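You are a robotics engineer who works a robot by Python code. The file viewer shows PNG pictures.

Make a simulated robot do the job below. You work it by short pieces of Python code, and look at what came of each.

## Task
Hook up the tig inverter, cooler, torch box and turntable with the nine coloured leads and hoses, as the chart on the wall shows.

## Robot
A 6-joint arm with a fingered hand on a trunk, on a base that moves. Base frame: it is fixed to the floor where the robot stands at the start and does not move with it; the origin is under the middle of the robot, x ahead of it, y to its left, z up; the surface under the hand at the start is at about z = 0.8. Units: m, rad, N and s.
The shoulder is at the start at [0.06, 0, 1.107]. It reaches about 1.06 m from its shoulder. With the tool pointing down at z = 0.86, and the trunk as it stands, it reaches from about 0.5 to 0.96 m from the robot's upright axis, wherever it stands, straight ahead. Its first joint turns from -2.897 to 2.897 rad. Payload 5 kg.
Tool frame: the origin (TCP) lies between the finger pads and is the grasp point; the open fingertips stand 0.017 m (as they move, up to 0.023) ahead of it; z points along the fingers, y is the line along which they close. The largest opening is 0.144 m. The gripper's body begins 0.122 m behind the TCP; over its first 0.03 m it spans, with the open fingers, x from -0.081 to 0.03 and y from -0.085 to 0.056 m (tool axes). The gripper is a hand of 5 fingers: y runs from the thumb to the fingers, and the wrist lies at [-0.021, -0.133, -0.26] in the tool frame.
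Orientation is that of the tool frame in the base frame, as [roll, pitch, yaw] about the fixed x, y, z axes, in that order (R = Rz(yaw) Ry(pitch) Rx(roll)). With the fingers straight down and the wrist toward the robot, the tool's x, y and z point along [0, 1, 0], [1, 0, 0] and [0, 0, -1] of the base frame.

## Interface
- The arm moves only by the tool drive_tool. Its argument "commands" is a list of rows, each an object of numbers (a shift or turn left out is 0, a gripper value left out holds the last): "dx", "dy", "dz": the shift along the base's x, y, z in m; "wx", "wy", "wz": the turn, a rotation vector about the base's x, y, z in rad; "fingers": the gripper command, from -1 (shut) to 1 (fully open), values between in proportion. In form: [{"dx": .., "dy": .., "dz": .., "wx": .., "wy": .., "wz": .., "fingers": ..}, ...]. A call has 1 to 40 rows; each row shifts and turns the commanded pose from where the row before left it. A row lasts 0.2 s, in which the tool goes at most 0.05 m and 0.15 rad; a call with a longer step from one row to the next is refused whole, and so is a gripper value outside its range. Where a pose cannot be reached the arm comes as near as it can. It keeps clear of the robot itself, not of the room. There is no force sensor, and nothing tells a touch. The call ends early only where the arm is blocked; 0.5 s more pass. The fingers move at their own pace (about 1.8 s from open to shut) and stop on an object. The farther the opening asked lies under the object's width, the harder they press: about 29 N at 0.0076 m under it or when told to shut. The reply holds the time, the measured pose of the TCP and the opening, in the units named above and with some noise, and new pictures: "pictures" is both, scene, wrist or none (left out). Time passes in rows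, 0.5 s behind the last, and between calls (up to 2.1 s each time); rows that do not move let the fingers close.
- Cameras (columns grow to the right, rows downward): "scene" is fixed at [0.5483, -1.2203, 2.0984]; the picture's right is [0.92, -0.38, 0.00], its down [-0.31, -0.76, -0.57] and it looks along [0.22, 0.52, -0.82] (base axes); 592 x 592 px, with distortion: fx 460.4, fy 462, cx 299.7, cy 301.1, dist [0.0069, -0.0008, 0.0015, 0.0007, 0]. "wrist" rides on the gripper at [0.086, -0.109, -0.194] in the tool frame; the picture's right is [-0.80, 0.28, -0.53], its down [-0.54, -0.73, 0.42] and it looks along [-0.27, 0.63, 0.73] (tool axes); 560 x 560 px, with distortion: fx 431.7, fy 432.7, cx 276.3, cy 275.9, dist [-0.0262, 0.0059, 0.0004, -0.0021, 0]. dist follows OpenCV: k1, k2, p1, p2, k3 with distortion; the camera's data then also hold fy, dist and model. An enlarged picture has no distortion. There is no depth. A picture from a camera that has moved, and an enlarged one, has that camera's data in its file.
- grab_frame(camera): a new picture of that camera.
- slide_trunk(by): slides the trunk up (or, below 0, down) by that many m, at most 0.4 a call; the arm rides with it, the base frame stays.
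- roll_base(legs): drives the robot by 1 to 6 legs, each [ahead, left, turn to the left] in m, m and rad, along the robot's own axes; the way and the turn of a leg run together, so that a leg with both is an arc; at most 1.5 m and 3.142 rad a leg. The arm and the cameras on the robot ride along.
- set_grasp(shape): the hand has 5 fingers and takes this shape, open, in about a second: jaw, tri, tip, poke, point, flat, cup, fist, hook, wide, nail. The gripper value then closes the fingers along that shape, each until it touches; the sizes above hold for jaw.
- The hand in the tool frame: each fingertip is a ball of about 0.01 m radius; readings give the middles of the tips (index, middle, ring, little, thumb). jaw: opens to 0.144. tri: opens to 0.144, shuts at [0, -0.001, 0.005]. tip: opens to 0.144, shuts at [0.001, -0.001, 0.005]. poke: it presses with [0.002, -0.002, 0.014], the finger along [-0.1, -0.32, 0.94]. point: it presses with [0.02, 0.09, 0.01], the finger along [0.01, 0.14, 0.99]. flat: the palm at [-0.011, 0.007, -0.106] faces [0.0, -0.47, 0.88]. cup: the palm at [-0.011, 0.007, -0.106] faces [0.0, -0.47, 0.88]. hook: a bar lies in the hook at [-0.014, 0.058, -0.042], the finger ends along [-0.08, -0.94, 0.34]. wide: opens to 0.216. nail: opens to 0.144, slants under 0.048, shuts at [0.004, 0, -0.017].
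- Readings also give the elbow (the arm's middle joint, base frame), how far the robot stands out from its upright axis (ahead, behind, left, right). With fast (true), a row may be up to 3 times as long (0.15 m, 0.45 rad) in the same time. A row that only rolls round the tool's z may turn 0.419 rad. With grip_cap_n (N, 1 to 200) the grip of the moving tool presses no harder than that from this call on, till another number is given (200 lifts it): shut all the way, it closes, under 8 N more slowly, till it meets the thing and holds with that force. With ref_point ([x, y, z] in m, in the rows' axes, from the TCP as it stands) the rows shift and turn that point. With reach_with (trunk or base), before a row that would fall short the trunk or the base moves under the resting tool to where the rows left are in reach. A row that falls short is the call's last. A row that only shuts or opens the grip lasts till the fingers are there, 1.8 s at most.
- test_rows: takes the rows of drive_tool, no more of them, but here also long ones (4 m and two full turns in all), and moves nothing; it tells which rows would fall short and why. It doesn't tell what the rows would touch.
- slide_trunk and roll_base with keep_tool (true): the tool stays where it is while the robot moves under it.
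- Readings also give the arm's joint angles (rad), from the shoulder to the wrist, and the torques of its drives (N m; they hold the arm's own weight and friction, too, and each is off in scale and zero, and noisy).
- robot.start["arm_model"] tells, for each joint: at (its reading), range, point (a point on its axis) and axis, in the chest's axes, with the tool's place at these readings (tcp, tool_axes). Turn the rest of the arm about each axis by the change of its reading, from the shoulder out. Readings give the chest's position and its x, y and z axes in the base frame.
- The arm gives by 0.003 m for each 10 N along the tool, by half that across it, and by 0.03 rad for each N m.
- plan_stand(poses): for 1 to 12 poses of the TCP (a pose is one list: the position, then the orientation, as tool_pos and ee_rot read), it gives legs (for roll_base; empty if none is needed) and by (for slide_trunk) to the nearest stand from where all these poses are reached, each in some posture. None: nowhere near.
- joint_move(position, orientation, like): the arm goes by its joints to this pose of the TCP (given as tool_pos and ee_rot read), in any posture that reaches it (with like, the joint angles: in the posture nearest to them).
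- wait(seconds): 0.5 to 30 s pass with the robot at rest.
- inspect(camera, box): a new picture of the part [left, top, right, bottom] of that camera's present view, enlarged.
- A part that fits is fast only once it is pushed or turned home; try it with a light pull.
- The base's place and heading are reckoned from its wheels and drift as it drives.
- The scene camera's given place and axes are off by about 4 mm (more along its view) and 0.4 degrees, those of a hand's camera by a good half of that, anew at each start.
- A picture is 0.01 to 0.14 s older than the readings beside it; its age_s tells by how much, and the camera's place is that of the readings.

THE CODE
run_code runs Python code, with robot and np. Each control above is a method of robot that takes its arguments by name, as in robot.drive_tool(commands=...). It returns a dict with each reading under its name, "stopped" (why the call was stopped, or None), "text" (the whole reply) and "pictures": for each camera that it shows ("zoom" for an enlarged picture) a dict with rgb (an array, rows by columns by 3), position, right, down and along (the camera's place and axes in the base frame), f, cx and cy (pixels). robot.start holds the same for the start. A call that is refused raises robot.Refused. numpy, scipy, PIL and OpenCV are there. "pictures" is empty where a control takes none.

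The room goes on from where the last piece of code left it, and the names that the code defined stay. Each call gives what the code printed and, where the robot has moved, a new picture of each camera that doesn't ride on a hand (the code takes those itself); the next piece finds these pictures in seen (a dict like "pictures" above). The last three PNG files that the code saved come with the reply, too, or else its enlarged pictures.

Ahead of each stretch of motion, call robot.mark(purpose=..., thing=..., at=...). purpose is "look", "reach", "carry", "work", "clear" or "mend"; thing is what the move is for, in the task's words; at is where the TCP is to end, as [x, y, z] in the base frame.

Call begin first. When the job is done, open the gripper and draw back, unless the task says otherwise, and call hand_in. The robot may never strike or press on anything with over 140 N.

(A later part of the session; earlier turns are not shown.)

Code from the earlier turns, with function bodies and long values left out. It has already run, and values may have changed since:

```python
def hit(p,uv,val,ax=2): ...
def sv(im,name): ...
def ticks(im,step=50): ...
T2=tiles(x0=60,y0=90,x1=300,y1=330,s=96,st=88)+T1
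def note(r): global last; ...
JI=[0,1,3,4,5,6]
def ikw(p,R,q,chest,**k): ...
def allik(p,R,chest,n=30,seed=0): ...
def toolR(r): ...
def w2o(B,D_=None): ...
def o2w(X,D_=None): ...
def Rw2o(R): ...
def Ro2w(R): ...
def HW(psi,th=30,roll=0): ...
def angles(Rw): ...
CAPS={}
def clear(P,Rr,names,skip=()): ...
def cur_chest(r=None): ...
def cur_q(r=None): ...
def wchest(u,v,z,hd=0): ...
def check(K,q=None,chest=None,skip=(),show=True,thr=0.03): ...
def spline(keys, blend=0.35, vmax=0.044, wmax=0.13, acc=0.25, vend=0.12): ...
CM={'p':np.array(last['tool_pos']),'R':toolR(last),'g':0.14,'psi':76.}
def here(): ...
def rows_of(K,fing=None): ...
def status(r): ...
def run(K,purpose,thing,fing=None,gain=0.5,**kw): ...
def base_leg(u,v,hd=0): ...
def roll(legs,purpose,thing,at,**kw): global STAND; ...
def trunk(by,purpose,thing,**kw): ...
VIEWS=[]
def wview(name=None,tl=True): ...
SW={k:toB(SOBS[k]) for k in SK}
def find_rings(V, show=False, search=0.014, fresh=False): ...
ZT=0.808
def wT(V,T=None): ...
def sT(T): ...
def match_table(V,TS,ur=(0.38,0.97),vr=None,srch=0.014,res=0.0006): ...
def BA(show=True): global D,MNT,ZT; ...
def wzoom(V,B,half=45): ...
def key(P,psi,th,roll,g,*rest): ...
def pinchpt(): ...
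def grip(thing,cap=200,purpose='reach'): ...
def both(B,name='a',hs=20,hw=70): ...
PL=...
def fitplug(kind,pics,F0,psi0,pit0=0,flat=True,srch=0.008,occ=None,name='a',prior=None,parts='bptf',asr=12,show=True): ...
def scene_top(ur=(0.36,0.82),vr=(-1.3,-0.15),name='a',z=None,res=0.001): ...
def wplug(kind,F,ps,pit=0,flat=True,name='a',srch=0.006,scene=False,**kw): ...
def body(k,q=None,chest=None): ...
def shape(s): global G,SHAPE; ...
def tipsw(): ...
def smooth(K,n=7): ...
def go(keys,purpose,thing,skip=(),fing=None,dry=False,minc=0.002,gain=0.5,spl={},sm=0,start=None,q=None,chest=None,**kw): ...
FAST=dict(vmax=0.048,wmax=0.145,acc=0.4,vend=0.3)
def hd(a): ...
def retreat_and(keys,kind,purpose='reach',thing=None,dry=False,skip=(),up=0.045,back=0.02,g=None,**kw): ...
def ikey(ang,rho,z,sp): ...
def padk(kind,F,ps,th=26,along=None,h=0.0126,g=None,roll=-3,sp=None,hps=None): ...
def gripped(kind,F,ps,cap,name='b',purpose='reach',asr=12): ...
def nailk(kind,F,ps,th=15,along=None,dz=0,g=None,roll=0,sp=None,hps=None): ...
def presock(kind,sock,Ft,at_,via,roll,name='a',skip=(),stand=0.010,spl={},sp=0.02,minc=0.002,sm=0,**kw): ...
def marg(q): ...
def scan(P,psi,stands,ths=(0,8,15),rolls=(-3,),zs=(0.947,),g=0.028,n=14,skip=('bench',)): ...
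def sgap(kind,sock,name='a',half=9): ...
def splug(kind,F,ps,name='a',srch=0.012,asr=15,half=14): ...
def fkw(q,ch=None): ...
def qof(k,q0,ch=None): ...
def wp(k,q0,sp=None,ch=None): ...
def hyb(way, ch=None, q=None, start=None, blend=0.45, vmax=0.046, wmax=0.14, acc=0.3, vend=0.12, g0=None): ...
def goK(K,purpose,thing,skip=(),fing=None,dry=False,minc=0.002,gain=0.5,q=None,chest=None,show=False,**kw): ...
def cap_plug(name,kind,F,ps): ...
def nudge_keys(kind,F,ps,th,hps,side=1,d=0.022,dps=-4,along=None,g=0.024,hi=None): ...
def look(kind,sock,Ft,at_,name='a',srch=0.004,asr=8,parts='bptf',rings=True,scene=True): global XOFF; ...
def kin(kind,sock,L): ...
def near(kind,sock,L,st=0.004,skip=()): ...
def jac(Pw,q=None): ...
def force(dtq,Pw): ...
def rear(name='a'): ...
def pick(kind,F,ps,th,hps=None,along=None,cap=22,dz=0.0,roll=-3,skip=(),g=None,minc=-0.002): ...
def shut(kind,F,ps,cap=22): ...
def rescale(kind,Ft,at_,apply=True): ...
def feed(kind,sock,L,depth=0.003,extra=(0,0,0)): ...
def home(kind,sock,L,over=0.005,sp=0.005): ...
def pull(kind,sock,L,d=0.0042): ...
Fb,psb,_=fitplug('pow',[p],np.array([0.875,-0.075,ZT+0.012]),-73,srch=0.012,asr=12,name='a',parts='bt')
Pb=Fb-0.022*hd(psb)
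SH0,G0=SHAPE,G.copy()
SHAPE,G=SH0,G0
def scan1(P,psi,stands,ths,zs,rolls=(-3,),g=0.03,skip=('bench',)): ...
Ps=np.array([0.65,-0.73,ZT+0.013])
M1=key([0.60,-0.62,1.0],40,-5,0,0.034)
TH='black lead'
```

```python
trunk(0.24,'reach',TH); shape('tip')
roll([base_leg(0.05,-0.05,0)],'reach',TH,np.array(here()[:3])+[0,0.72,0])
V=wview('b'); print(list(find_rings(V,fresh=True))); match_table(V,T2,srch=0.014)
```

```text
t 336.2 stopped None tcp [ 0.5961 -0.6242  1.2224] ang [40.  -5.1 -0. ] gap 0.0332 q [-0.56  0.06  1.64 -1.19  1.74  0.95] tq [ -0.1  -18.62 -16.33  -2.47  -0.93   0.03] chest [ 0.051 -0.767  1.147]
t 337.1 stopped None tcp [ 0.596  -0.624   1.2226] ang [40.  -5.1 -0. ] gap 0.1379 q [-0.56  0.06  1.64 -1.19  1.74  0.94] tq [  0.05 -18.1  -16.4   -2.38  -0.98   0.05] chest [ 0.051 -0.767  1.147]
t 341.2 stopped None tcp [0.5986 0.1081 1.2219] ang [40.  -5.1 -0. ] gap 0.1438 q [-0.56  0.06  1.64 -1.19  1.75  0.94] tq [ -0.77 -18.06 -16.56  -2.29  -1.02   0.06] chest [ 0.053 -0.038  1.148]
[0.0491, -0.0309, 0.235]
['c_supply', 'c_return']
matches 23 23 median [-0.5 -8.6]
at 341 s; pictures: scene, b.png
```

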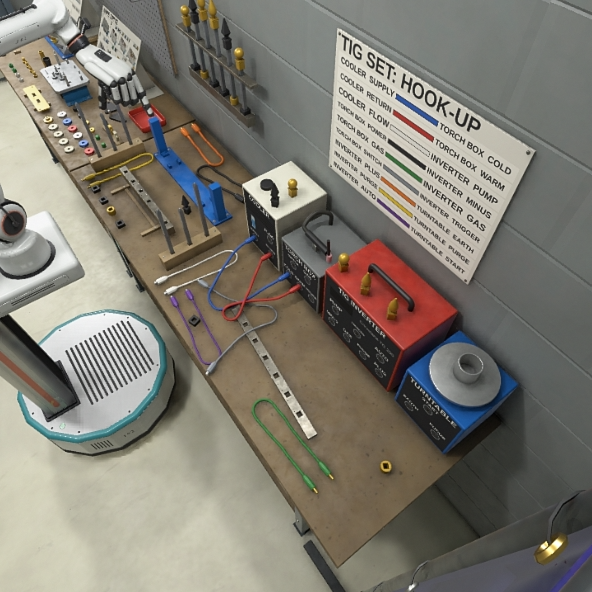

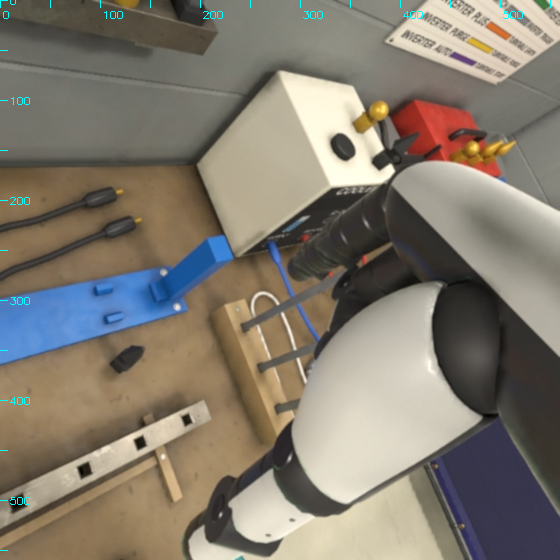

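```python
V['rings']={}; BA(); status(last)
pz=wzoom(V,[0.87,-0.06,0.812],38); pz2=wzoom(V,[0.92,-0.05,0.812],38)
cw=wT(V,[V['w']])[0]
f1=hit(cw,np.array([134,221.]),ZT+0.012); f2=hit(cw,np.array([115,193.]),ZT+0.012); print(f1,f2)
Fb,psb,_=fitplug('pow',[pz],f1,-76,srch=0.006,name='a'); Fb2,psb2,_=fitplug('pow',[pz2],f2,-76,srch=0.006,name='b')
for uv in [(100,277),(165,268),(186,308)]: print(hit(cw,np.array(uv,float),ZT+0.012).round(3),hit(cw,np.array(uv,float),ZT+0.024).round(3))
```

```text
rms 0.49 views 13 scene [ 13.5   8.3 -11.    0.5   2.6   0.5] 
he [ 1.   2.4  0.8  1.4 -3.6  0.9] +- [0.7 0.5 1.2 0.8 0.6 1.2] D [-11.8   3.8   0.    0.3] rows 0.8594 0.9344 ZT 0.7999 +- 0.0013 span 0.8836
t 341.2 stopped None tcp [0.5983 0.0994 1.2219] ang [39.9 -5.1 -0. ] gap 0.1438 q [-0.56  0.06  1.64 -1.19  1.75  0.94] tq [ -0.77 -18.06 -16.56  -2.29  -1.02   0.06] chest [ 0.053 -0.045  1.148]
[ 0.8787 -0.0919  0.8119] [ 0.9307 -0.0778  0.8119]
plug face [ 0.8763 -0.0862  0.8119] psi -76.4 pitch 0.0 n [62] inl 1.00 sd mm [0.11 0.14 0.2 ] [0.1 0.2]
plug face [ 0.9296 -0.0731  0.8119] psi -76.4 pitch 0.1 n [63] inl 1.00 sd mm [0.12 0.14 0.2 ] [0.1 0.2]
[ 0.797 -0.008  0.812] [ 0.793 -0.003  0.824]
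[ 0.791 -0.114  0.812] [ 0.788 -0.107  0.824]
[ 0.719 -0.123  0.812] [ 0.717 -0.116  0.824]
at 341 s; pictures: a.png, b.png
```

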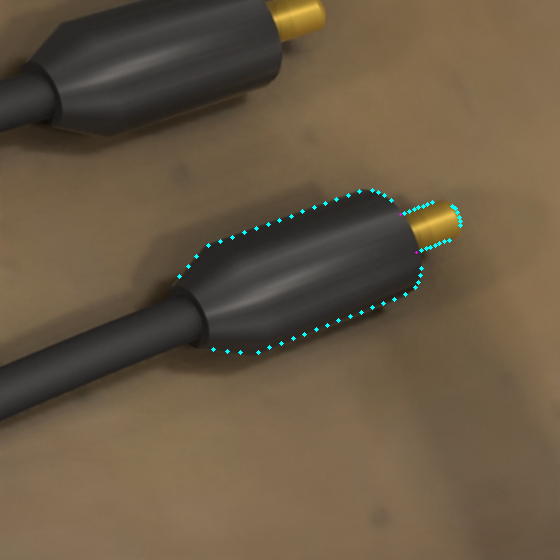

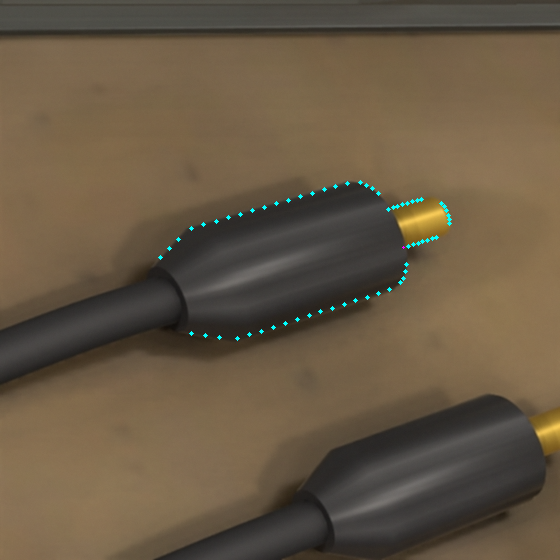

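```python
cap_plug('black2','pow',Fb2,psb2)
def revk(kind,F,ps,th=-45,along=0.027,h=0.0125,g=0.036,roll=-1.5,sp=None,hps=None):
    P=np.array(F)-along*hd(ps); P[2]=F[2]-PL[kind]['rb']+h
    return key(P,ps+180 if hps is None else hps,th,roll,g,sp)
kh=revk('pow',Fb,psb,h=0.0125+0.03,sp=0.02); q_h=[-0.21,0.98,1.53,-2.11,0.73,1.25]
km=list(kh); km[0]-=0.035; km[1]+=0.03; km[2]+=0.11; km[4]=-38; km[3]-=8; km[7]=None
w1=wp(kh,q_h); w0=wp(km,q_h); h=here(); h[6]=0.036
K=hyb([w0,w1],start=h,acc=0.35,vend=0.15); goK(K,'reach',TH); tipsw()
o=wplug('pow',Fb,psb,name='a',srch=0.005); VIEWS.pop()
sv(ticks(robot.grab_frame(camera='wrist')['pictures']['wrist']['rgb']),'b')
```

```text
rows 17 ikerr 0.0000@0 dqmax 0.12 qmin [-0.56  0.06  1.54 -2.    0.69  0.84] qmax [-0.21  0.91  1.72 -1.2   1.75  1.13] qend [-0.21  0.91  1.54 -2.    0.69  1.13]
   near: black2 0.019(itip@17)
t 345.0 stopped None tcp [ 0.8709 -0.0579  0.8458] ang [103.5 -45.2  -1.5] gap 0.037 q [-0.21  0.91  1.54 -2.    0.7   1.12] tq [ -0.05 -33.77 -13.97  -1.25   1.27   0.23] chest [ 0.054 -0.046  1.147]
   err mm [ 1.7 -0.4 -0.5] deg [-0.16 -0.06 -0.15]
   tips world [array([ 0.8991, -0.0554,  0.8426]), array([ 0.8429, -0.0679,  0.8422])] [-0.0001, 0.0279, 0.0057] [-0.0002, -0.0297, 0.0042]
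plug face [ 0.8799 -0.0883  0.8122] psi -77.4 pitch -0.1 n [47] inl 0.83 sd mm [0.28 0.38 0.17] [0.3 0.2]
   in tool: face [0.002  0.0011 0.0462] axis [-0.706 -0.015  0.709] pinch pt [0.0214 0.0015 0.0213] along 0.0288 tool [ 0.8707 -0.0583  0.8462]
at 345 s; pictures: scene, a.png, b.png
```

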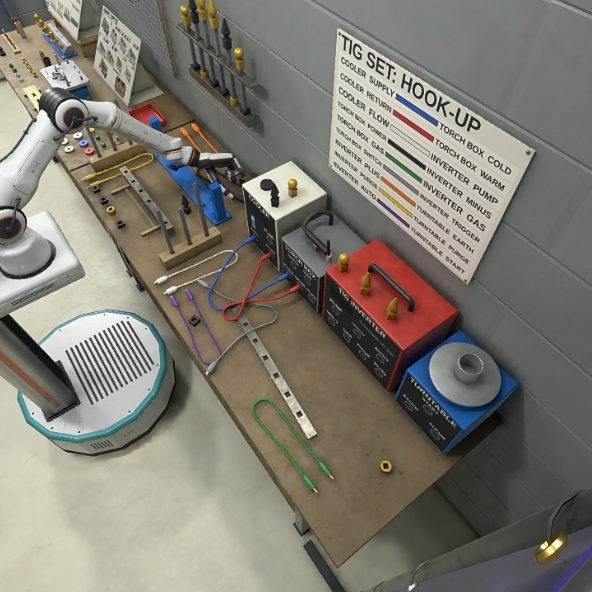

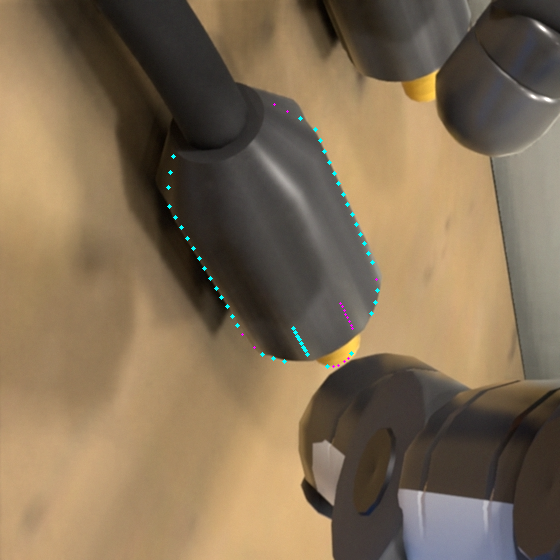

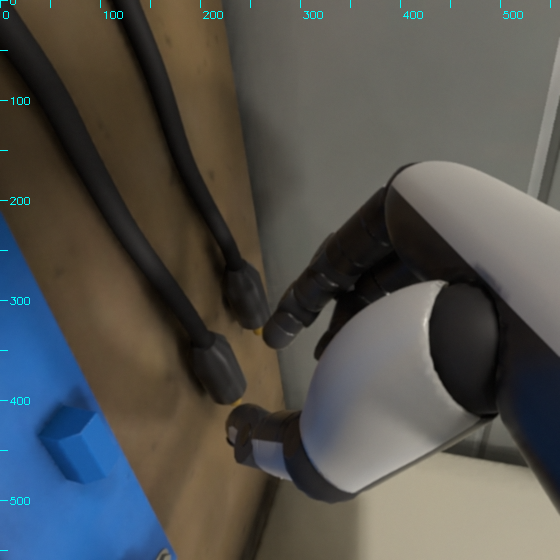

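```python
F=np.array([0.8775,-0.087,ZT+0.012]); ps=-76.6; t0=np.array(last['joint torques'])[JI]
go([revk('pow',F,ps,h=0.0122,sp=0.009)],'reach',TH,skip=['bench'],gain=0.2,minc=-0.002); tipsw(); print('   touch',force(np.array(last['joint torques'])[JI]-t0,pinchpt())[0])
V,a,b=both(pinchpt(),'a',hs=14,hw=70); VIEWS.pop()
```

```text
rows 4 ikerr 0.0000@0 dqmax 0.02 qmin [-0.21  0.91  1.51 -2.05  0.7   1.13] qmax [-0.21  0.97  1.54 -2.    0.71  1.18] qend [-0.21  0.97  1.51 -2.05  0.71  1.18]
   near: black2 0.003(iDIP@4), jig 0.026(tPP@4)
t 346.1 stopped None tcp [ 0.8712 -0.0593  0.8165] ang [103.5 -45.2  -1.5] gap 0.037 q [-0.21  0.97  1.52 -2.05  0.71  1.18] tq [ -0.24 -32.92 -13.36  -0.92   1.34   0.22] chest [ 0.054 -0.046  1.147]
   err mm [ 0.6 -1.   0.6] deg [-0.16 -0.06  0.08]
   tips world [array([ 0.8994, -0.0568,  0.8133]), array([ 0.8436, -0.0695,  0.8132])] [-0.0001, 0.0279, 0.0057] [-0.0006, -0.0293, 0.0042]
   touch [ 1.9 -0.1 -0.1]
at 346 s; pictures: scene, a.png
```

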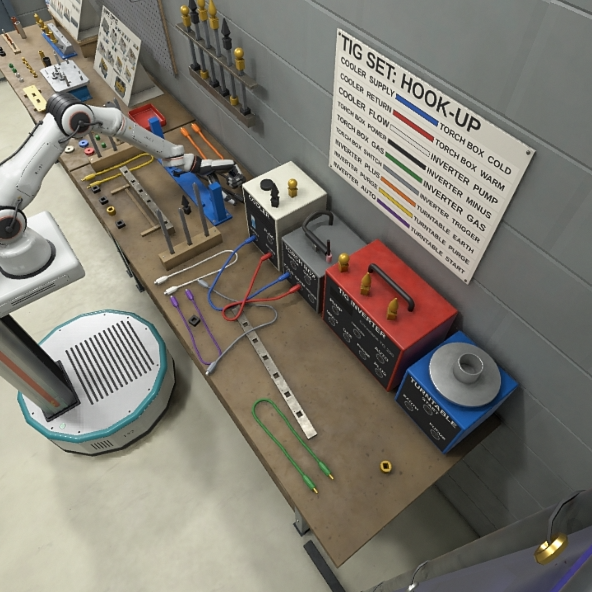

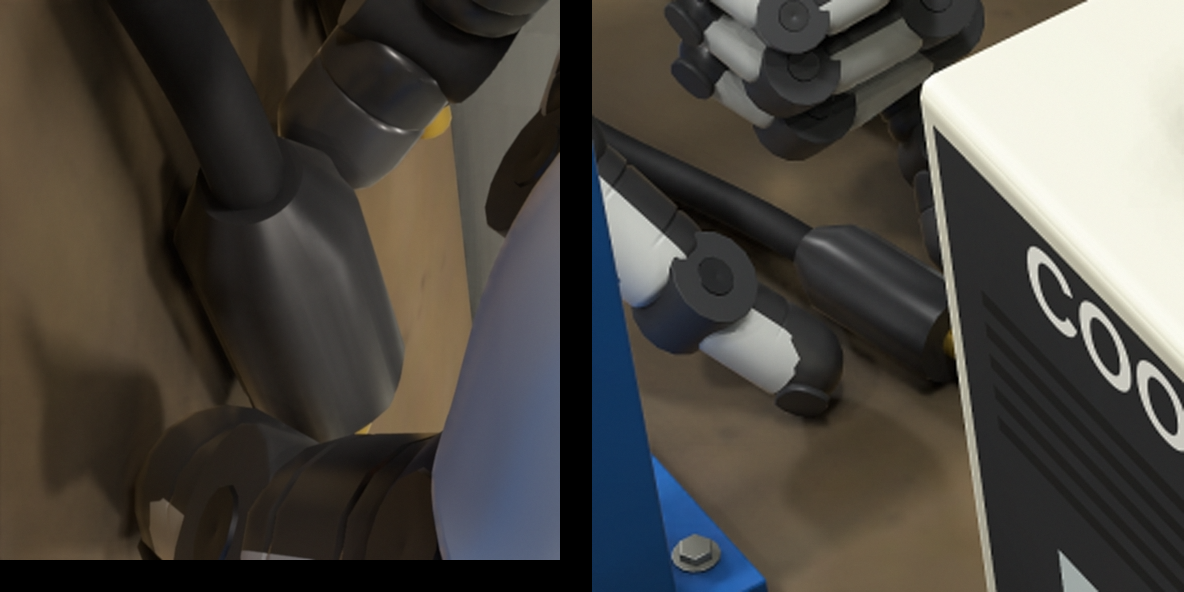

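```python
k=np.array(here()); k1=k.copy(); k1[2]-=0.0016
robot.mark(purpose='reach',thing=TH,at=[round(float(x),3) for x in w2o(k1[:3])])
run(np.array([k,k1]),'reach',TH,fing='hold',gain=0); tipsw(); print('   touch',force(np.array(last['joint torques'])[JI]-t0,pinchpt())[0])
grip(TH,cap=12); tipsw(); CM['g']=0.024
V,a,b=both(pinchpt(),'a',hs=14,hw=70); VIEWS.pop()
pw=o2w(last['tool_pos']); Rw=Ro2w(toolR(last)); tips=np.array(last['fingertips']); c=pw+Rw@((tips[0]+tips[4])/2); F2=c+np.dot(F-c,hd(ps))*hd(ps); F2[2]=F[2]
Ft=Rw.T@(F2-pw); at_=Rw.T@hd(ps); print(Ft,at_,'e',c[2]-F[2])
```

```text
t 346.7 stopped None tcp [ 0.8711 -0.0589  0.8164] ang [103.3 -45.1  -1.4] gap 0.0358 q [-0.21  0.97  1.51 -2.05  0.7   1.18] tq [  0.21 -31.31 -12.59  -0.89   1.21   0.25] chest [ 0.054 -0.046  1.147]
   err mm [ 0.4 -0.4  1.9] deg [-0.04  0.1  -0.12]
   tips world [array([ 0.8993, -0.0565,  0.8131]), array([ 0.8434, -0.0689,  0.8131])] [-0.0001, 0.0279, 0.0057] [-0.0006, -0.0293, 0.0042]
   touch [0.9 0.6 2.4]
t 347.8 stopped None tcp [ 0.8712 -0.0594  0.8156] ang [103.4 -45.   -1.4] gap 0.0215 q [-0.21  0.97  1.51 -2.06  0.7   1.18] tq [ -0.73 -32.   -12.36  -0.97   1.16   0.32] chest [ 0.054 -0.046  1.147]
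   tips [0.0014, 0.0186, 0.0054] [-0.0019, -0.0215, 0.0038]
   tips world [array([ 0.89  , -0.0578,  0.8113]), array([ 0.8512, -0.0683,  0.8137])] [0.0014, 0.0186, 0.0054] [-0.0019, -0.0215, 0.0038]
[-0.0174 -0.0015  0.0226] [-0.7072  0.      0.707 ] e 0.000628073585850375
at 348 s; pictures: scene, a.png
```

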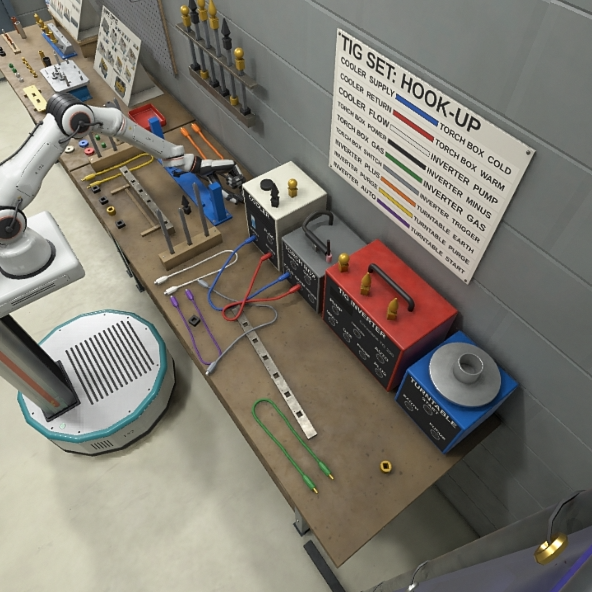

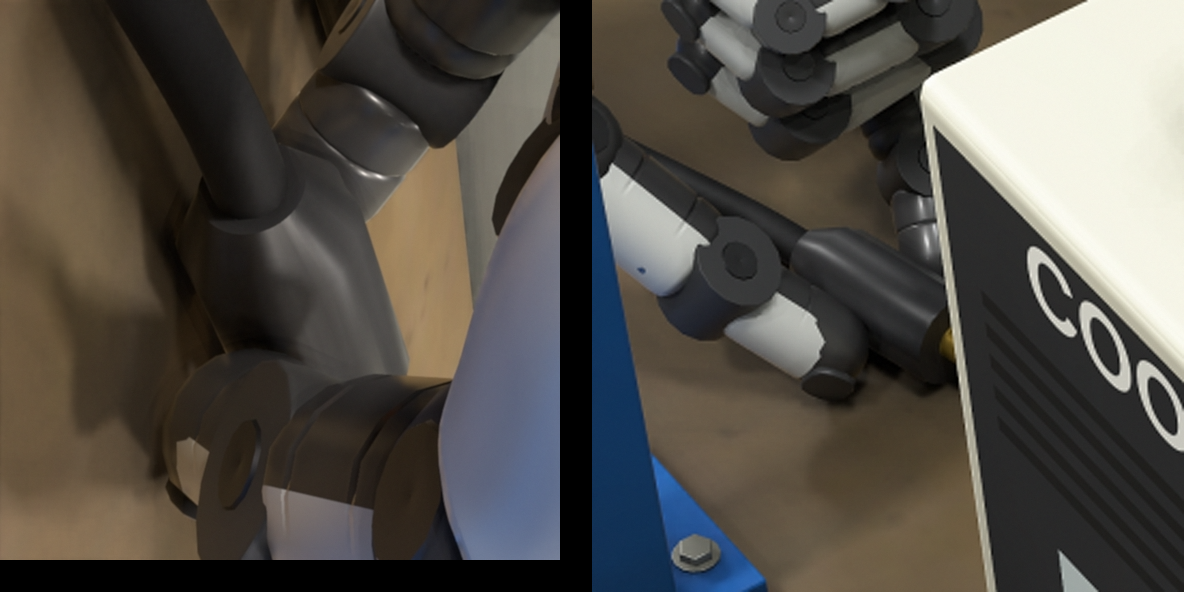

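```python
g=0.024; CAPS.pop('black2'); ch0=cur_chest(); ch1=wchest(0.0,-0.62,1.147); dvec=np.array([0.0-0.054,-0.62+0.046,0])
def showq(k,ch):
    S=allik(w2o(np.array(k[:3])),Rw2o(HW(*k[3:6])),ch,n=14); print(np.round(k[:6],2),[q.round(2) for q,s in S if abs(q[0])<2.2 and marg(q)>-0.1])
for k in [key([0.862,-0.035,0.88],103.6,-52,-1,g),key([0.835,0.04,1.14],108,-85,0,g),key([0.80,0.03,1.50],125,-118,0,g),key([0.72,-0.08,1.76],160,-125,0,g),key([0.70,-0.2,1.81],175,-125,0,g)]: showq(k,ch0)
for k in [key(np.array([0.70,-0.2,1.81])+dvec,175,-125,0,g),key([0.68,-0.94,1.42],172,-122,0,g),key([0.56,-0.87,1.29],172,-100,0,g),key([0.52,-0.74,1.12],176,-80,0,g),key([0.59,-0.65,0.96],180,-60,0,g),key([0.70,-0.64,0.86],180,-45,0,g),key([0.757,-0.64,0.86],180,-45,0,g),key([0.757,-0.749,0.86],180,-45,0,g)]: showq(k,ch1)
```

```text
[  0.86  -0.03   0.88 103.6  -52.    -1.  ] [array([-0.3 ,  0.88,  1.55, -1.98,  0.86,  0.98]), array([-0.3 ,  0.88,  1.55,  1.61, -0.86, -1.71])]
[  0.83   0.04   1.14 108.   -85.     0.  ] [array([-0.53,  0.65,  1.58, -2.19,  1.4 ,  0.34]), array([-0.53,  0.65,  1.58,  1.75, -1.4 , -2.  ])]
[   0.8     0.03    1.5   125.   -118.      0.  ] [array([-0.44,  0.12,  1.79, -2.67,  1.15,  0.14]), array([-0.44,  0.12,  1.79,  1.1 , -1.16, -2.37])]
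[   0.72   -0.08    1.76  160.   -125.      0.  ] [array([ 0.22, -0.22,  1.58,  1.9 ,  0.74,  2.25]), array([ 0.22, -0.22,  1.58, -0.86, -0.74, -0.51])]
[   0.7    -0.2     1.81  175.   -125.      0.  ] [array([0.65, 0.07, 1.14, 1.56, 1.41, 2.56]), array([ 0.65,  0.07,  1.15, -0.78, -1.41,  0.22])]
[   0.64   -0.77    1.81  175.   -125.      0.  ] [array([0.65, 0.07, 1.14, 1.56, 1.41, 2.56]), array([ 0.65,  0.07,  1.14, -0.78, -1.41,  0.22])]
[   0.68   -0.94    1.42  172.   -122.      0.  ] [array([0.85, 0.41, 1.65, 1.33, 2.04, 1.6 ]), array([ 0.85,  0.41,  1.65, -0.44, -2.04, -0.17])]
[   0.56   -0.87    1.29  172.   -100.      0.  ] [array([1.  , 0.08, 2.18, 1.06, 1.98, 1.7 ]), array([ 1.  ,  0.08,  2.18, -0.78, -1.98, -0.15])]
[  0.52  -0.74   1.12 176.   -80.     0.  ] [array([ 0.88, -0.01,  2.54,  1.08,  1.67,  1.79]), array([ 0.88, -0.01,  2.54, -1.06, -1.67, -0.34])]
[  0.59  -0.65   0.96 180.   -60.     0.  ] [array([0.48, 0.32, 2.4 , 1.4 , 1.23, 2.02]), array([ 0.48,  0.32,  2.4 , -1.06, -1.23, -0.44])]
[  0.7   -0.64   0.86 180.   -45.     0.  ] [array([0.31, 0.68, 1.94, 1.33, 0.98, 2.51]), array([ 0.31,  0.68,  1.94, -1.28, -0.98, -0.11])]
[  0.75  -0.64   0.86 180.   -45.     0.  ] [array([0.28, 0.77, 1.74, 1.28, 0.96, 2.64]), array([ 0.28,  0.77,  1.74, -1.35, -0.96,  0.01])]
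[  0.75  -0.75   0.86 180.   -45.     0.  ] [array([0.46, 0.85, 1.59, 1.04, 1.11, 2.68]), array([ 0.46,  0.85,  1.59, -1.5 , -1.11,  0.14])]
at 348 s; pictures: none, as the robot has not moved
```

```python
def showK(K,Q,at_,n=12):
    for k,qq in list(zip(K,Q))[::max(1,len(K)//n)]+[(K[-1],Q[-1])]: print('     ',k[:3].round(3),k[3:6].round(0),'pin',(HW(*k[3:6])@at_).round(2),qq.round(2))
wayA=[[0.861,-0.04,0.88,-1.98,0.84,1.0,g,0.03],[0.835,0.03,1.14,-2.15,1.15,0.3,g],[0.80,0.01,1.48,-1.95,0.5,-0.35,g],[0.73,-0.09,1.75,-1.1,-0.6,-0.3,g],[0.70,-0.19,1.81,-0.82,-1.3,0.15,g,0.035]]
KA=smooth(hyb(wayA,acc=0.3,vmax=0.049),5); goK(KA,'carry',TH,fing='hold',dry=True,skip=['bench']); showK(KA,go.Q,at_); qA=go.Q[-1]
kA=KA[-1].copy(); kA[:3]+=dvec
SOCK='t_power'
kend=list(key(SW[SOCK]-[0.0175+0.05+0.028,0,0],180,-45,0,g,0.03))
viaB=[key([0.68,-0.94,1.44],172,-122,0,g,0.04),key([0.57,-0.87,1.30],172,-102,0,g),key([0.54,-0.75,1.13],176,-80,0,g),key([0.60,-0.655,0.96],180,-58,0,g),kend]
KB=go(viaB,'carry',TH,dry=True,start=kA,q=qA,chest=ch1,sm=5,spl=dict(vmax=0.049)); showK(KB,go.Q,at_)
check([np.array(key(SW[SOCK]-[0.028,0,0],180,-45,0,g))],q=go.Q[-1],chest=ch1);
```

```text
rows 32 ikerr 0.0000@23 dqmax 0.70 qmin [-0.44 -0.25  1.2  -2.1  -1.3  -0.67] qmax [ 0.6   0.98  1.83 -0.82  1.03  1.18] qend [ 0.6   0.02  1.2  -0.82 -1.3   0.15]
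   near: jig 0.027(tPP@0)
would fall short: row 21, 22, 23, 24, 25, 26, 27, 28, 29, 30, 31 (row 21: the arm can't take that pose from this posture; short by 0.022 m and 0.052 rad; another posture of the arm reaches the last pose; with reach_with the robot looks for a place from which the rows are in reach)
fingertips at the last pose, as now bent (base frame): [[0.715, 0.003, 1.812], [0.648, -0.028, 1.779], [0.627, -0.036, 1.792], [0.61, -0.039, 1.8], [0.718, -0.038, 1.813]]
      [ 0.871 -0.059  0.814] [103. -45.  -2.] pin [ 0.23 -0.97  0.  ] [-0.21  0.98  1.51 -2.06  0.71  1.18]
      [ 0.869 -0.055  0.826] [103. -46.  -1.] pin [ 0.23 -0.97  0.02] [-0.22  0.96  1.52 -2.04  0.73  1.15]
      [ 0.864 -0.045  0.862] [104. -50.  -1.] pin [ 0.24 -0.97  0.08] [-0.26  0.9   1.56 -2.02  0.79  1.05]
      [ 0.856 -0.027  0.929] [107. -58.   1.] pin [ 0.3  -0.93  0.22] [-0.32  0.8   1.61 -2.01  0.9   0.86]
      [ 0.848 -0.006  1.014] [112. -68.   5.] pin [ 0.38 -0.84  0.39] [-0.39  0.67  1.67 -2.05  0.99  0.63]
      [0.838 0.011 1.107] [117. -78.   9.] pin [ 0.46 -0.71  0.53] [-0.43  0.52  1.74 -2.09  1.03  0.41]
      [0.829 0.019 1.201] [122. -85.  13.] pin [ 0.53 -0.57  0.63] [-0.44  0.36  1.79 -2.1   0.98  0.2 ]
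      [0.819 0.019 1.295] [127. -91.  17.] pin [ 0.59 -0.42  0.69] [-0.43  0.18  1.83 -2.07  0.85  0.02]
      [0.807 0.011 1.389] [133. -97.  19.] pin [ 0.61 -0.28  0.74] [-0.38  0.02  1.83 -2.    0.66 -0.13]
      [ 0.793 -0.004  1.482] [ 138. -101.   18.] pin [ 0.58 -0.18  0.79] [-0.29 -0.11  1.8  -1.89  0.41 -0.22]
      [ 0.775 -0.027  1.572] [ 144. -105.   13.] pin [ 0.52 -0.14  0.84] [-0.16 -0.21  1.74 -1.88  0.11 -0.09]
      [ 0.754 -0.058  1.656] [ 151. -109.    6.] pin [ 0.43 -0.12  0.9 ] [ 0.02 -0.25  1.65 -1.31 -0.25 -0.39]
      [ 0.735 -0.093  1.724] [ 157. -115.    1.] pin [ 0.32 -0.12  0.94] [ 0.21 -0.22  1.55 -1.16 -0.58 -0.25]
      [ 0.719 -0.129  1.768] [ 163. -119.   -2.] pin [ 0.25 -0.11  0.96] [ 0.37 -0.16  1.45 -1.01 -0.87 -0.11]
      [ 0.708 -0.163  1.794] [ 168. -123.   -2.] pin [ 0.2  -0.08  0.98] [ 0.51 -0.07  1.33 -0.9  -1.12  0.03]
      [ 0.702 -0.184  1.806] [ 172. -124.   -2.] pin [ 0.18 -0.06  0.98] [ 0.58  0.    1.23 -0.84 -1.26  0.12]
      [ 0.7  -0.19  1.81] [ 172. -125.   -1.] pin [ 0.17 -0.05  0.98] [ 0.6   0.02  1.2  -0.82 -1.3   0.15]
      [ 0.7  -0.19  1.81] [ 172. -125.   -1.] pin [ 0.17 -0.05  0.98] [ 0.6   0.02  1.2  -0.82 -1.3   0.15]
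rows 33 ikerr 0.0000@0 dqmax 0.11 qmin [ 0.32  0.02  1.2  -1.27 -2.   -0.38] qmax [ 0.94  0.66  2.45 -0.5  -0.99  0.15] qend [ 0.32  0.66  1.97 -1.27 -0.99 -0.13]
   near: 
      [ 0.646 -0.764  1.81 ] [ 172. -125.   -1.] pin [ 0.17 -0.05  0.98] [ 0.61  0.03  1.2  -0.82 -1.3   0.15]
      [ 0.647 -0.769  1.799] [ 172. -125.   -1.] pin [ 0.17 -0.05  0.98] [ 0.62  0.02  1.23 -0.8  -1.32  0.13]
      [ 0.65  -0.786  1.763] [ 172. -124.   -1.] pin [ 0.18 -0.04  0.98] [ 0.65  0.02  1.32 -0.74 -1.4   0.09]
      [ 0.655 -0.815  1.702] [ 172. -124.   -1.] pin [ 0.19 -0.04  0.98] [ 0.69  0.04  1.45 -0.65 -1.53  0.02]
      [ 0.66  -0.849  1.631] [ 172. -123.   -1.] pin [ 0.2  -0.04  0.98] [ 0.74  0.09  1.56 -0.58 -1.67 -0.04]
      [ 0.665 -0.881  1.56 ] [ 172. -123.   -0.] pin [ 0.21 -0.04  0.98] [ 0.79  0.17  1.62 -0.52 -1.81 -0.08]
      [ 0.663 -0.906  1.486] [ 172. -121.   -0.] pin [ 0.24 -0.04  0.97] [ 0.83  0.25  1.69 -0.5  -1.93 -0.12]
      [ 0.639 -0.908  1.41 ] [ 172. -116.   -0.] pin [ 0.33 -0.05  0.94] [ 0.88  0.24  1.84 -0.54 -1.99 -0.14]
      [ 0.599 -0.882  1.333] [ 172. -107.   -0.] pin [ 0.47 -0.06  0.88] [ 0.93  0.16  2.05 -0.67 -1.98 -0.17]
      [ 0.565 -0.837  1.257] [173. -97.   0.] pin [ 0.62 -0.07  0.78] [ 0.94  0.07  2.24 -0.83 -1.9  -0.21]
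      [ 0.551 -0.785  1.179] [175. -86.   0.] pin [ 0.75 -0.07  0.66] [ 0.89  0.03  2.38 -0.98 -1.74 -0.27]
      [ 0.557 -0.734  1.099] [177. -76.   0.] pin [ 0.86 -0.05  0.51] [ 0.76  0.08  2.45 -1.07 -1.54 -0.34]
      [ 0.578 -0.691  1.023] [178. -66.   0.] pin [ 0.93 -0.02  0.36] [ 0.6   0.2   2.42 -1.1  -1.33 -0.38]
      [ 0.609 -0.662  0.96 ] [180. -58.   0.] pin [ 0.98 -0.01  0.22] [ 0.47  0.35  2.31 -1.12 -1.18 -0.36]
      [ 0.644 -0.649  0.912] [180. -51.   0.] pin [ 0.99 -0.    0.11] [ 0.39  0.5   2.17 -1.17 -1.08 -0.28]
      [ 0.672 -0.643  0.88 ] [180. -47.   0.] pin [1.   0.   0.04] [ 0.34  0.61  2.04 -1.23 -1.02 -0.19]
      [ 0.685 -0.641  0.865] [180. -45.   0.] pin [1. 0. 0.] [ 0.33  0.66  1.98 -1.27 -0.99 -0.14]
      [ 0.687 -0.641  0.863] [180. -45.   0.] pin [1. 0. 0.] [ 0.32  0.66  1.97 -1.27 -0.99 -0.13]
rows 0 ikerr 0.0000@0 dqmax 0.00 qmin [ 0.28  0.78  1.74 -1.35 -0.97  0.01] qmax [ 0.28  0.78  1.74 -1.35 -0.97  0.01] qend [ 0.28  0.78  1.74 -1.35 -0.97  0.01]
   near: tbox 0.016(lPIP@0), P_t_warm 0.018(iDIP@0)
at 348 s; pictures: scene
```

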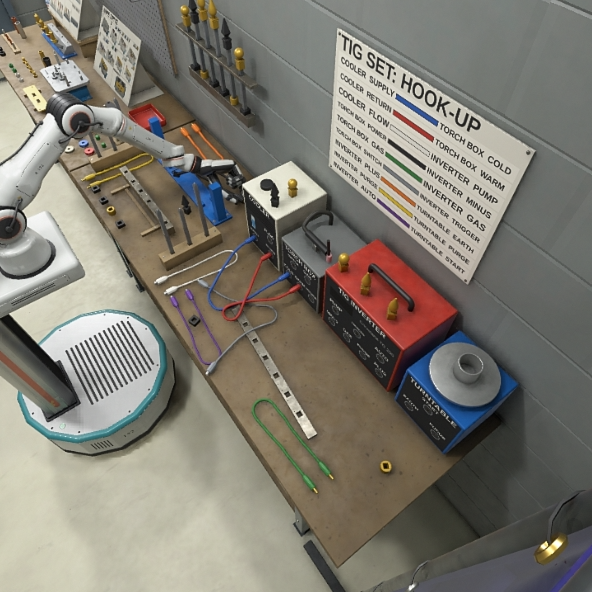

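```python
for q5c,q7c in [(-1.5,-0.3),(-1.3,-0.45),(-1.8,0.0)]:
  for wm in (0.14,0.10):
    way=[[0.861,-0.04,0.88,-1.98,0.84,1.0,g,0.03],[0.835,0.03,1.14,-2.0,1.05,0.3,g],[0.805,0.01,1.42,q5c,0.6,q7c,g],[0.74,-0.08,1.72,q5c,-0.6,q7c,g],[0.70,-0.19,1.81,-0.82,-1.3,0.15,g,0.035]]
    K=hyb(way,acc=0.12,vmax=0.049,wmax=wm,blend=0.25); t=robot.test_rows(commands=rows_of(K,'hold')[:40]); print(q5c,q7c,wm,len(K),t['text'][:200].replace('\n',' '))
```

```text
-1.5 -0.3 0.14 31 would fall short: row 19, 20, 21 (row 19: the arm can't take that pose from this posture; short by 0.009 m and 0.017 rad; another posture of the arm reaches the last pose; with reach_with the robot lo
-1.5 -0.3 0.1 34 would fall short: row 20 (row 20: the arm can't take that pose from this posture; short by 0.015 m and 0.035 rad; another posture of the arm reaches the last pose; with reach_with the robot looks for 
-1.3 -0.45 0.14 31 would fall short: row 20, 21, 22, 23 (row 20: the arm can't take that pose from this posture; short by 0.044 m and 0.14 rad; another posture of the arm reaches the last pose; with reach_with the robot
-1.3 -0.45 0.1 34 would fall short: row 21 (row 21: the arm can't take that pose from this posture; short by 0.028 m and 0.087 rad; another posture of the arm reaches the last pose; with reach_with the robot looks for 
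-1.8 0.0 0.14 32 every row is in reach fingertips at the last pose, as now bent (base frame): [[0.715, 0.003, 1.812], [0.648, -0.028, 1.779], [0.627, -0.036, 1.792], [0.611, -0.039, 1.8], [0.718, -0.038, 1.813]]
-1.8 0.0 0.1 35 every row is in reach fingertips at the last pose, as now bent (base frame): [[0.715, 0.003, 1.812], [0.648, -0.028, 1.779], [0.627, -0.036, 1.792], [0.611, -0.039, 1.8], [0.718, -0.038, 1.813]]
at 348 s; pictures: scene
```

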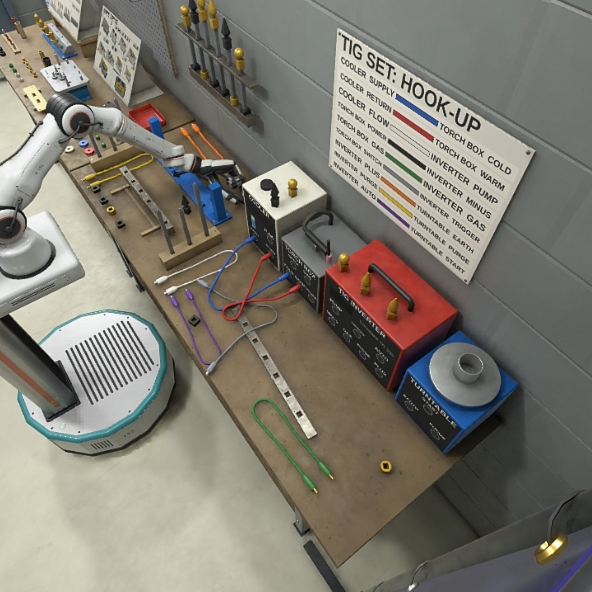

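```python
def qsof(K,q=None,ch=None):
    ch=ch or cur_chest(); q=cur_q() if q is None else np.array(q); out=[]
    for i,k in enumerate(K):
        q0=q if i<2 else 2*out[-1]-out[-2]
        q,e,s=ikw(w2o(k[:3]),Rw2o(HW(*k[3:6])),q0,ch,it=80); out.append(q)
    return np.array(out)
def Kof(Q,g,prev,ch=None):
    K=[]; prev=np.array(prev,float)
    for q,gg in zip(Q,g):
        p,R=fkw(q,ch); a=angles(R); a+=360*np.round((prev-a)/360); prev=a; K.append(np.r_[p,a,gg])
    return np.array(K)
def jsmooth(K,n,q=None,ch=None):
    Q=smooth(np.c_[qsof(K,q,ch),K[:,6]],n); return Kof(Q[:,:6],Q[:,6],K[0][3:6],ch),Q[:,:6]
for q5c,q7c in [(-1.8,0.0),(-1.9,0.1),(-1.7,-0.1)]:
    way=[[0.861,-0.04,0.88,-1.98,0.84,1.0,g,0.035],[0.835,0.03,1.14,-2.0,1.05,0.3,g],[0.805,0.01,1.42,q5c,0.6,q7c,g],[0.74,-0.06,1.74,q5c,-0.6,q7c,g],[0.70,-0.17,1.82,-0.95,-1.25,0.15,g]]
    K,Q=jsmooth(hyb(way,acc=0.4,vend=0.3,vmax=0.048,wmax=0.14,blend=0.25),6); t=robot.test_rows(commands=rows_of(K,'hold')[:40]); print(q5c,q7c,len(K),t['text'][:150].replace('\n',' '))
    if 'every row' in t['text']: KA,QA=K,Q; break
check(KA,skip=['bench']); showK(KA,QA,at_)
```

```text
-1.8 0.0 32 every row is in reach fingertips at the last pose, as now bent (base frame): [[0.711, 0.022, 1.821], [0.643, -0.009, 1.79], [0.621, -0.014, 1.803], [0
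rows 31 ikerr 0.0000@26 dqmax 0.18 qmin [-0.43 -0.21  1.15 -2.06 -1.25  0.  ] qmax [ 0.58  0.98  1.77 -0.95  0.96  1.18] qend [ 0.58  0.01  1.15 -0.95 -1.25  0.15]
   near: jig 0.027(tPP@0)
      [ 0.871 -0.059  0.814] [103. -45.  -2.] pin [ 0.23 -0.97  0.  ] [-0.21  0.98  1.51 -2.06  0.71  1.18]
      [ 0.87  -0.055  0.826] [103. -46.  -1.] pin [ 0.23 -0.97  0.02] [-0.22  0.96  1.52 -2.04  0.73  1.15]
      [ 0.867 -0.045  0.862] [105. -50.  -1.] pin [ 0.25 -0.97  0.08] [-0.26  0.9   1.55 -2.02  0.79  1.05]
      [ 0.861 -0.027  0.928] [108. -56.   1.] pin [ 0.3  -0.93  0.2 ] [-0.31  0.79  1.6  -2.    0.86  0.88]
      [ 0.852 -0.005  1.012] [112. -64.   4.] pin [ 0.37 -0.87  0.33] [-0.37  0.66  1.66 -1.99  0.94  0.65]
      [0.842 0.013 1.103] [116. -71.   6.] pin [ 0.44 -0.78  0.44] [-0.42  0.51  1.7  -1.98  0.96  0.44]
      [0.833 0.021 1.195] [121. -76.   7.] pin [ 0.5  -0.7   0.51] [-0.43  0.35  1.74 -1.95  0.92  0.27]
      [0.824 0.019 1.286] [126. -79.   6.] pin [ 0.54 -0.63  0.56] [-0.41  0.19  1.76 -1.9   0.8   0.15]
      [0.814 0.009 1.379] [133. -83.   5.] pin [ 0.57 -0.54  0.62] [-0.36  0.03  1.77 -1.84  0.62  0.07]
      [ 0.802 -0.006  1.472] [140. -90.   4.] pin [ 0.57 -0.42  0.7 ] [-0.27 -0.09  1.76 -1.81  0.37  0.02]
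      [ 0.786 -0.023  1.566] [147. -99.   7.] pin [ 0.54 -0.24  0.81] [-0.15 -0.18  1.7  -1.8   0.07  0.  ]
      [ 0.767 -0.047  1.654] [ 152. -108.   11.] pin [ 0.48 -0.05  0.88] [ 0.01 -0.21  1.58 -1.76 -0.28  0.01]
      [ 0.748 -0.081  1.722] [ 157. -114.   13.] pin [0.41 0.06 0.91] [ 0.2  -0.17  1.42 -1.59 -0.63  0.04]
      [ 0.729 -0.118  1.773] [ 163. -118.   11.] pin [0.33 0.08 0.94] [ 0.39 -0.1   1.28 -1.33 -0.94  0.08]
      [ 0.71  -0.15   1.806] [ 167. -122.    6.] pin [0.24 0.06 0.97] [ 0.51 -0.03  1.19 -1.09 -1.14  0.13]
      [ 0.701 -0.168  1.818] [ 170. -124.    4.] pin [0.2  0.04 0.98] [ 0.57  0.01  1.15 -0.97 -1.24  0.15]
      [ 0.7  -0.17  1.82] [ 170. -124.    4.] pin [0.19 0.03 0.98] [ 0.58  0.01  1.15 -0.95 -1.25  0.15]
at 348 s; pictures: scene
```

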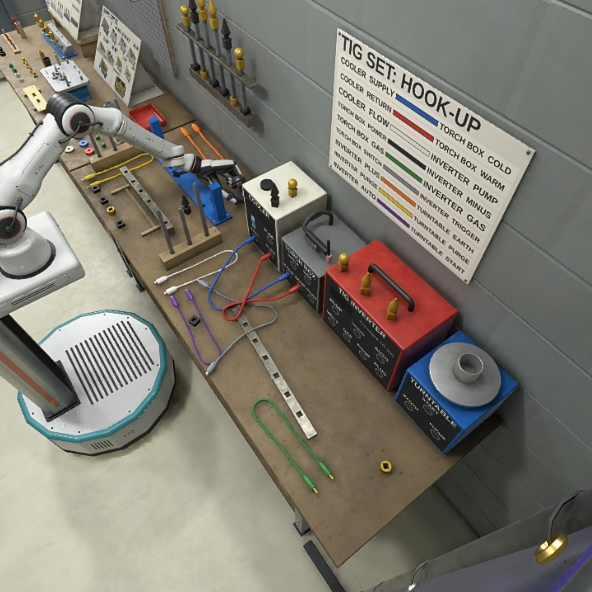

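```python
for q5c,q7c in [(-2.0,-0.45),(-1.9,-0.45),(-2.0,-0.3),(-1.85,-0.3)]:
    way=[[0.861,-0.04,0.88,-1.98,0.88,0.95,g,0.035],[0.835,0.03,1.12,-2.15,1.25,0.15,g],[0.805,0.01,1.42,q5c,0.7,q7c,g],[0.74,-0.06,1.74,q5c,-0.6,q7c,g],[0.70,-0.17,1.82,-1.0,-1.25,0.15,g]]
    K,Q=jsmooth(hyb(way,acc=0.4,vend=0.3,vmax=0.048,wmax=0.14,blend=0.25),6); t=robot.test_rows(commands=rows_of(K,'hold')[:40]); print(q5c,q7c,len(K),t['text'][:150].replace('\n',' '))
    if 'every row' in t['text']: check(K,skip=['bench']); showK(K,Q,at_); KA2,QA2=K,Q; break
```

```text
-2.0 -0.45 34 every row is in reach fingertips at the last pose, as now bent (base frame): [[0.712, 0.022, 1.82], [0.643, -0.009, 1.791], [0.621, -0.013, 1.804], [0
rows 33 ikerr 0.0000@14 dqmax 0.19 qmin [-0.46 -0.21  1.12 -2.1  -1.25 -0.44] qmax [ 0.58  0.98  1.83 -1.    1.12  1.18] qend [ 0.58  0.02  1.12 -1.   -1.25  0.15]
   near: jig 0.027(tPP@0)
      [ 0.871 -0.059  0.814] [103. -45.  -2.] pin [ 0.23 -0.97  0.  ] [-0.21  0.98  1.51 -2.06  0.71  1.18]
      [ 0.87  -0.055  0.826] [103. -47.  -1.] pin [ 0.23 -0.97  0.03] [-0.23  0.96  1.52 -2.04  0.74  1.14]
      [ 0.867 -0.045  0.861] [105. -52.  -0.] pin [ 0.25 -0.96  0.11] [-0.27  0.91  1.54 -2.03  0.82  1.02]
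      [ 0.86  -0.027  0.924] [108. -61.   3.] pin [ 0.31 -0.91  0.27] [-0.33  0.83  1.58 -2.03  0.94  0.8 ]
      [ 0.851 -0.005  1.007] [112. -73.   8.] pin [ 0.39 -0.8   0.46] [-0.4   0.73  1.63 -2.06  1.06  0.53]
      [0.841 0.014 1.097] [115. -83.  14.] pin [ 0.47 -0.64  0.6 ] [-0.45  0.59  1.68 -2.1   1.12  0.27]
      [0.832 0.021 1.19 ] [119. -91.  20.] pin [ 0.55 -0.49  0.68] [-0.46  0.43  1.74 -2.1   1.08  0.03]
      [0.824 0.018 1.283] [123. -98.  25.] pin [ 0.61 -0.33  0.72] [-0.44  0.25  1.79 -2.07  0.94 -0.17]
      [0.815 0.009 1.375] [ 128. -104.   28.] pin [ 0.64 -0.15  0.76] [-0.39  0.08  1.83 -2.03  0.74 -0.32]
      [ 0.803 -0.005  1.469] [ 132. -113.   31.] pin [0.61 0.04 0.79] [-0.3  -0.07  1.82 -2.01  0.46 -0.41]
      [ 0.787 -0.022  1.563] [ 135. -123.   34.] pin [0.53 0.24 0.81] [-0.16 -0.17  1.76 -2.    0.13 -0.44]
      [ 0.768 -0.046  1.651] [ 136. -132.   37.] pin [0.45 0.41 0.8 ] [ 0.   -0.21  1.62 -1.95 -0.24 -0.42]
      [ 0.748 -0.077  1.718] [ 141. -134.   36.] pin [0.38 0.46 0.8 ] [ 0.17 -0.18  1.45 -1.81 -0.58 -0.33]
      [ 0.73  -0.107  1.764] [ 150. -131.   30.] pin [0.32 0.39 0.86] [ 0.33 -0.13  1.3  -1.57 -0.86 -0.19]
      [ 0.716 -0.136  1.793] [ 159. -126.   19.] pin [0.26 0.24 0.93] [ 0.46 -0.07  1.21 -1.3  -1.06 -0.03]
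      [ 0.706 -0.158  1.811] [ 165. -125.   11.] pin [0.22 0.13 0.97] [ 0.54 -0.02  1.16 -1.11 -1.18  0.09]
      [ 0.701 -0.169  1.819] [ 168. -125.    7.] pin [0.2  0.08 0.98] [ 0.58  0.01  1.13 -1.01 -1.24  0.14]
      [ 0.7  -0.17  1.82] [ 169. -125.    7.] pin [0.2  0.08 0.98] [ 0.58  0.02  1.12 -1.   -1.25  0.15]
at 348 s; pictures: scene
```

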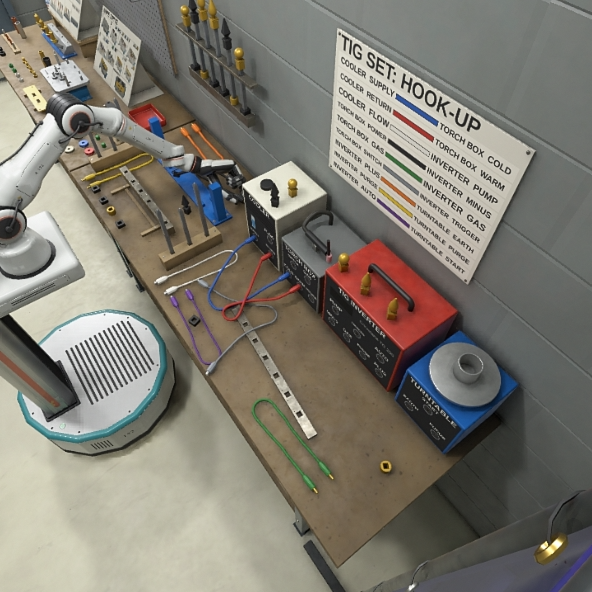

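```python
for q5c,q7c in [(-1.88,-0.22),(-1.92,-0.28),(-2.0,-0.45)]:
    way=[[0.861,-0.04,0.88,-1.98,0.88,0.95,g,0.035],[0.835,0.03,1.12,-2.1,1.25,0.15,g],[0.805,0.01,1.42,q5c,0.7,q7c,g],[0.74,-0.06,1.74,q5c,-0.6,q7c,g],[0.70,-0.17,1.82,-1.0,-1.25,0.15,g]]
    KA,QA=jsmooth(hyb(way,acc=0.4,vend=0.3,vmax=0.048,wmax=0.14,blend=0.25),6); t=robot.test_rows(commands=rows_of(KA,'hold')[:40])
    if 'every row' in t['text']: print(q5c,q7c); break
leg=base_leg(0.0,-0.625,0); print(leg)
r=run(KA,'carry',TH,fing='hold')
assert r['finger_gap']>0.012 and cur_q()[4]<0
roll([leg],'carry',TH,np.array(here()[:3])+dvec)
assert last['finger_gap']>0.012
K=smooth(spline([here()]+viaB,vmax=0.049,acc=0.4,vend=0.2),5); goK(K,'carry',TH,fing='hold'); tipsw()
V=wview('b'); T=scene_top(name='a')
```

```text
-1.88 -0.22
[-0.0498, -0.5795, 0.0075]
t 355.1 stopped None tcp [ 0.6972 -0.1713  1.8217] ang [ 168.8 -124.5    6.8] gap 0.0198 q [ 0.58  0.02  1.12 -1.   -1.25  0.16] tq [ -0.51 -17.65 -15.72   3.21   2.02   0.07] chest [ 0.052 -0.047  1.147]
   err mm [-2.8 -1.3  1.7] deg [0.   0.   0.08]
t 358.6 stopped None tcp [ 0.6481 -0.7497  1.8202] ang [ 169.3 -124.4    6.7] gap 0.0206 q [ 0.58  0.02  1.12 -1.   -1.25  0.16] tq [ -0.36 -17.99 -15.69   3.16   1.98   0.  ] chest [ 0.002 -0.632  1.147]
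[0.1412, -0.6109, 0.245]
rows 32 ikerr 0.0000@0 dqmax 0.11 qmin [ 0.3  -0.01  1.12 -1.25 -1.98 -0.4 ] qmax [ 0.93  0.65  2.48 -0.52 -0.98  0.16] qend [ 0.3   0.65  1.99 -1.25 -0.98 -0.15]
   near: 
t 366.0 stopped None tcp [ 0.6885 -0.6423  0.8626] ang [180.  -45.1  -0.1] gap 0.0206 q [ 0.3   0.65  1.99 -1.25 -0.98 -0.15] tq [  0.05 -26.31 -10.57   1.45  -1.72   0.19] chest [ 0.004 -0.631  1.147]
   err mm [ 1.5 -1.2 -0.7] deg [ 0.1  -0.15 -0.01]
   tips world [array([ 0.6911, -0.6217,  0.8588]), array([ 0.6917, -0.6633,  0.8601])] [0.0009, 0.0206, 0.0045] [-0.0005, -0.021, 0.004]
at 366 s; pictures: scene, b.png, a.png
```

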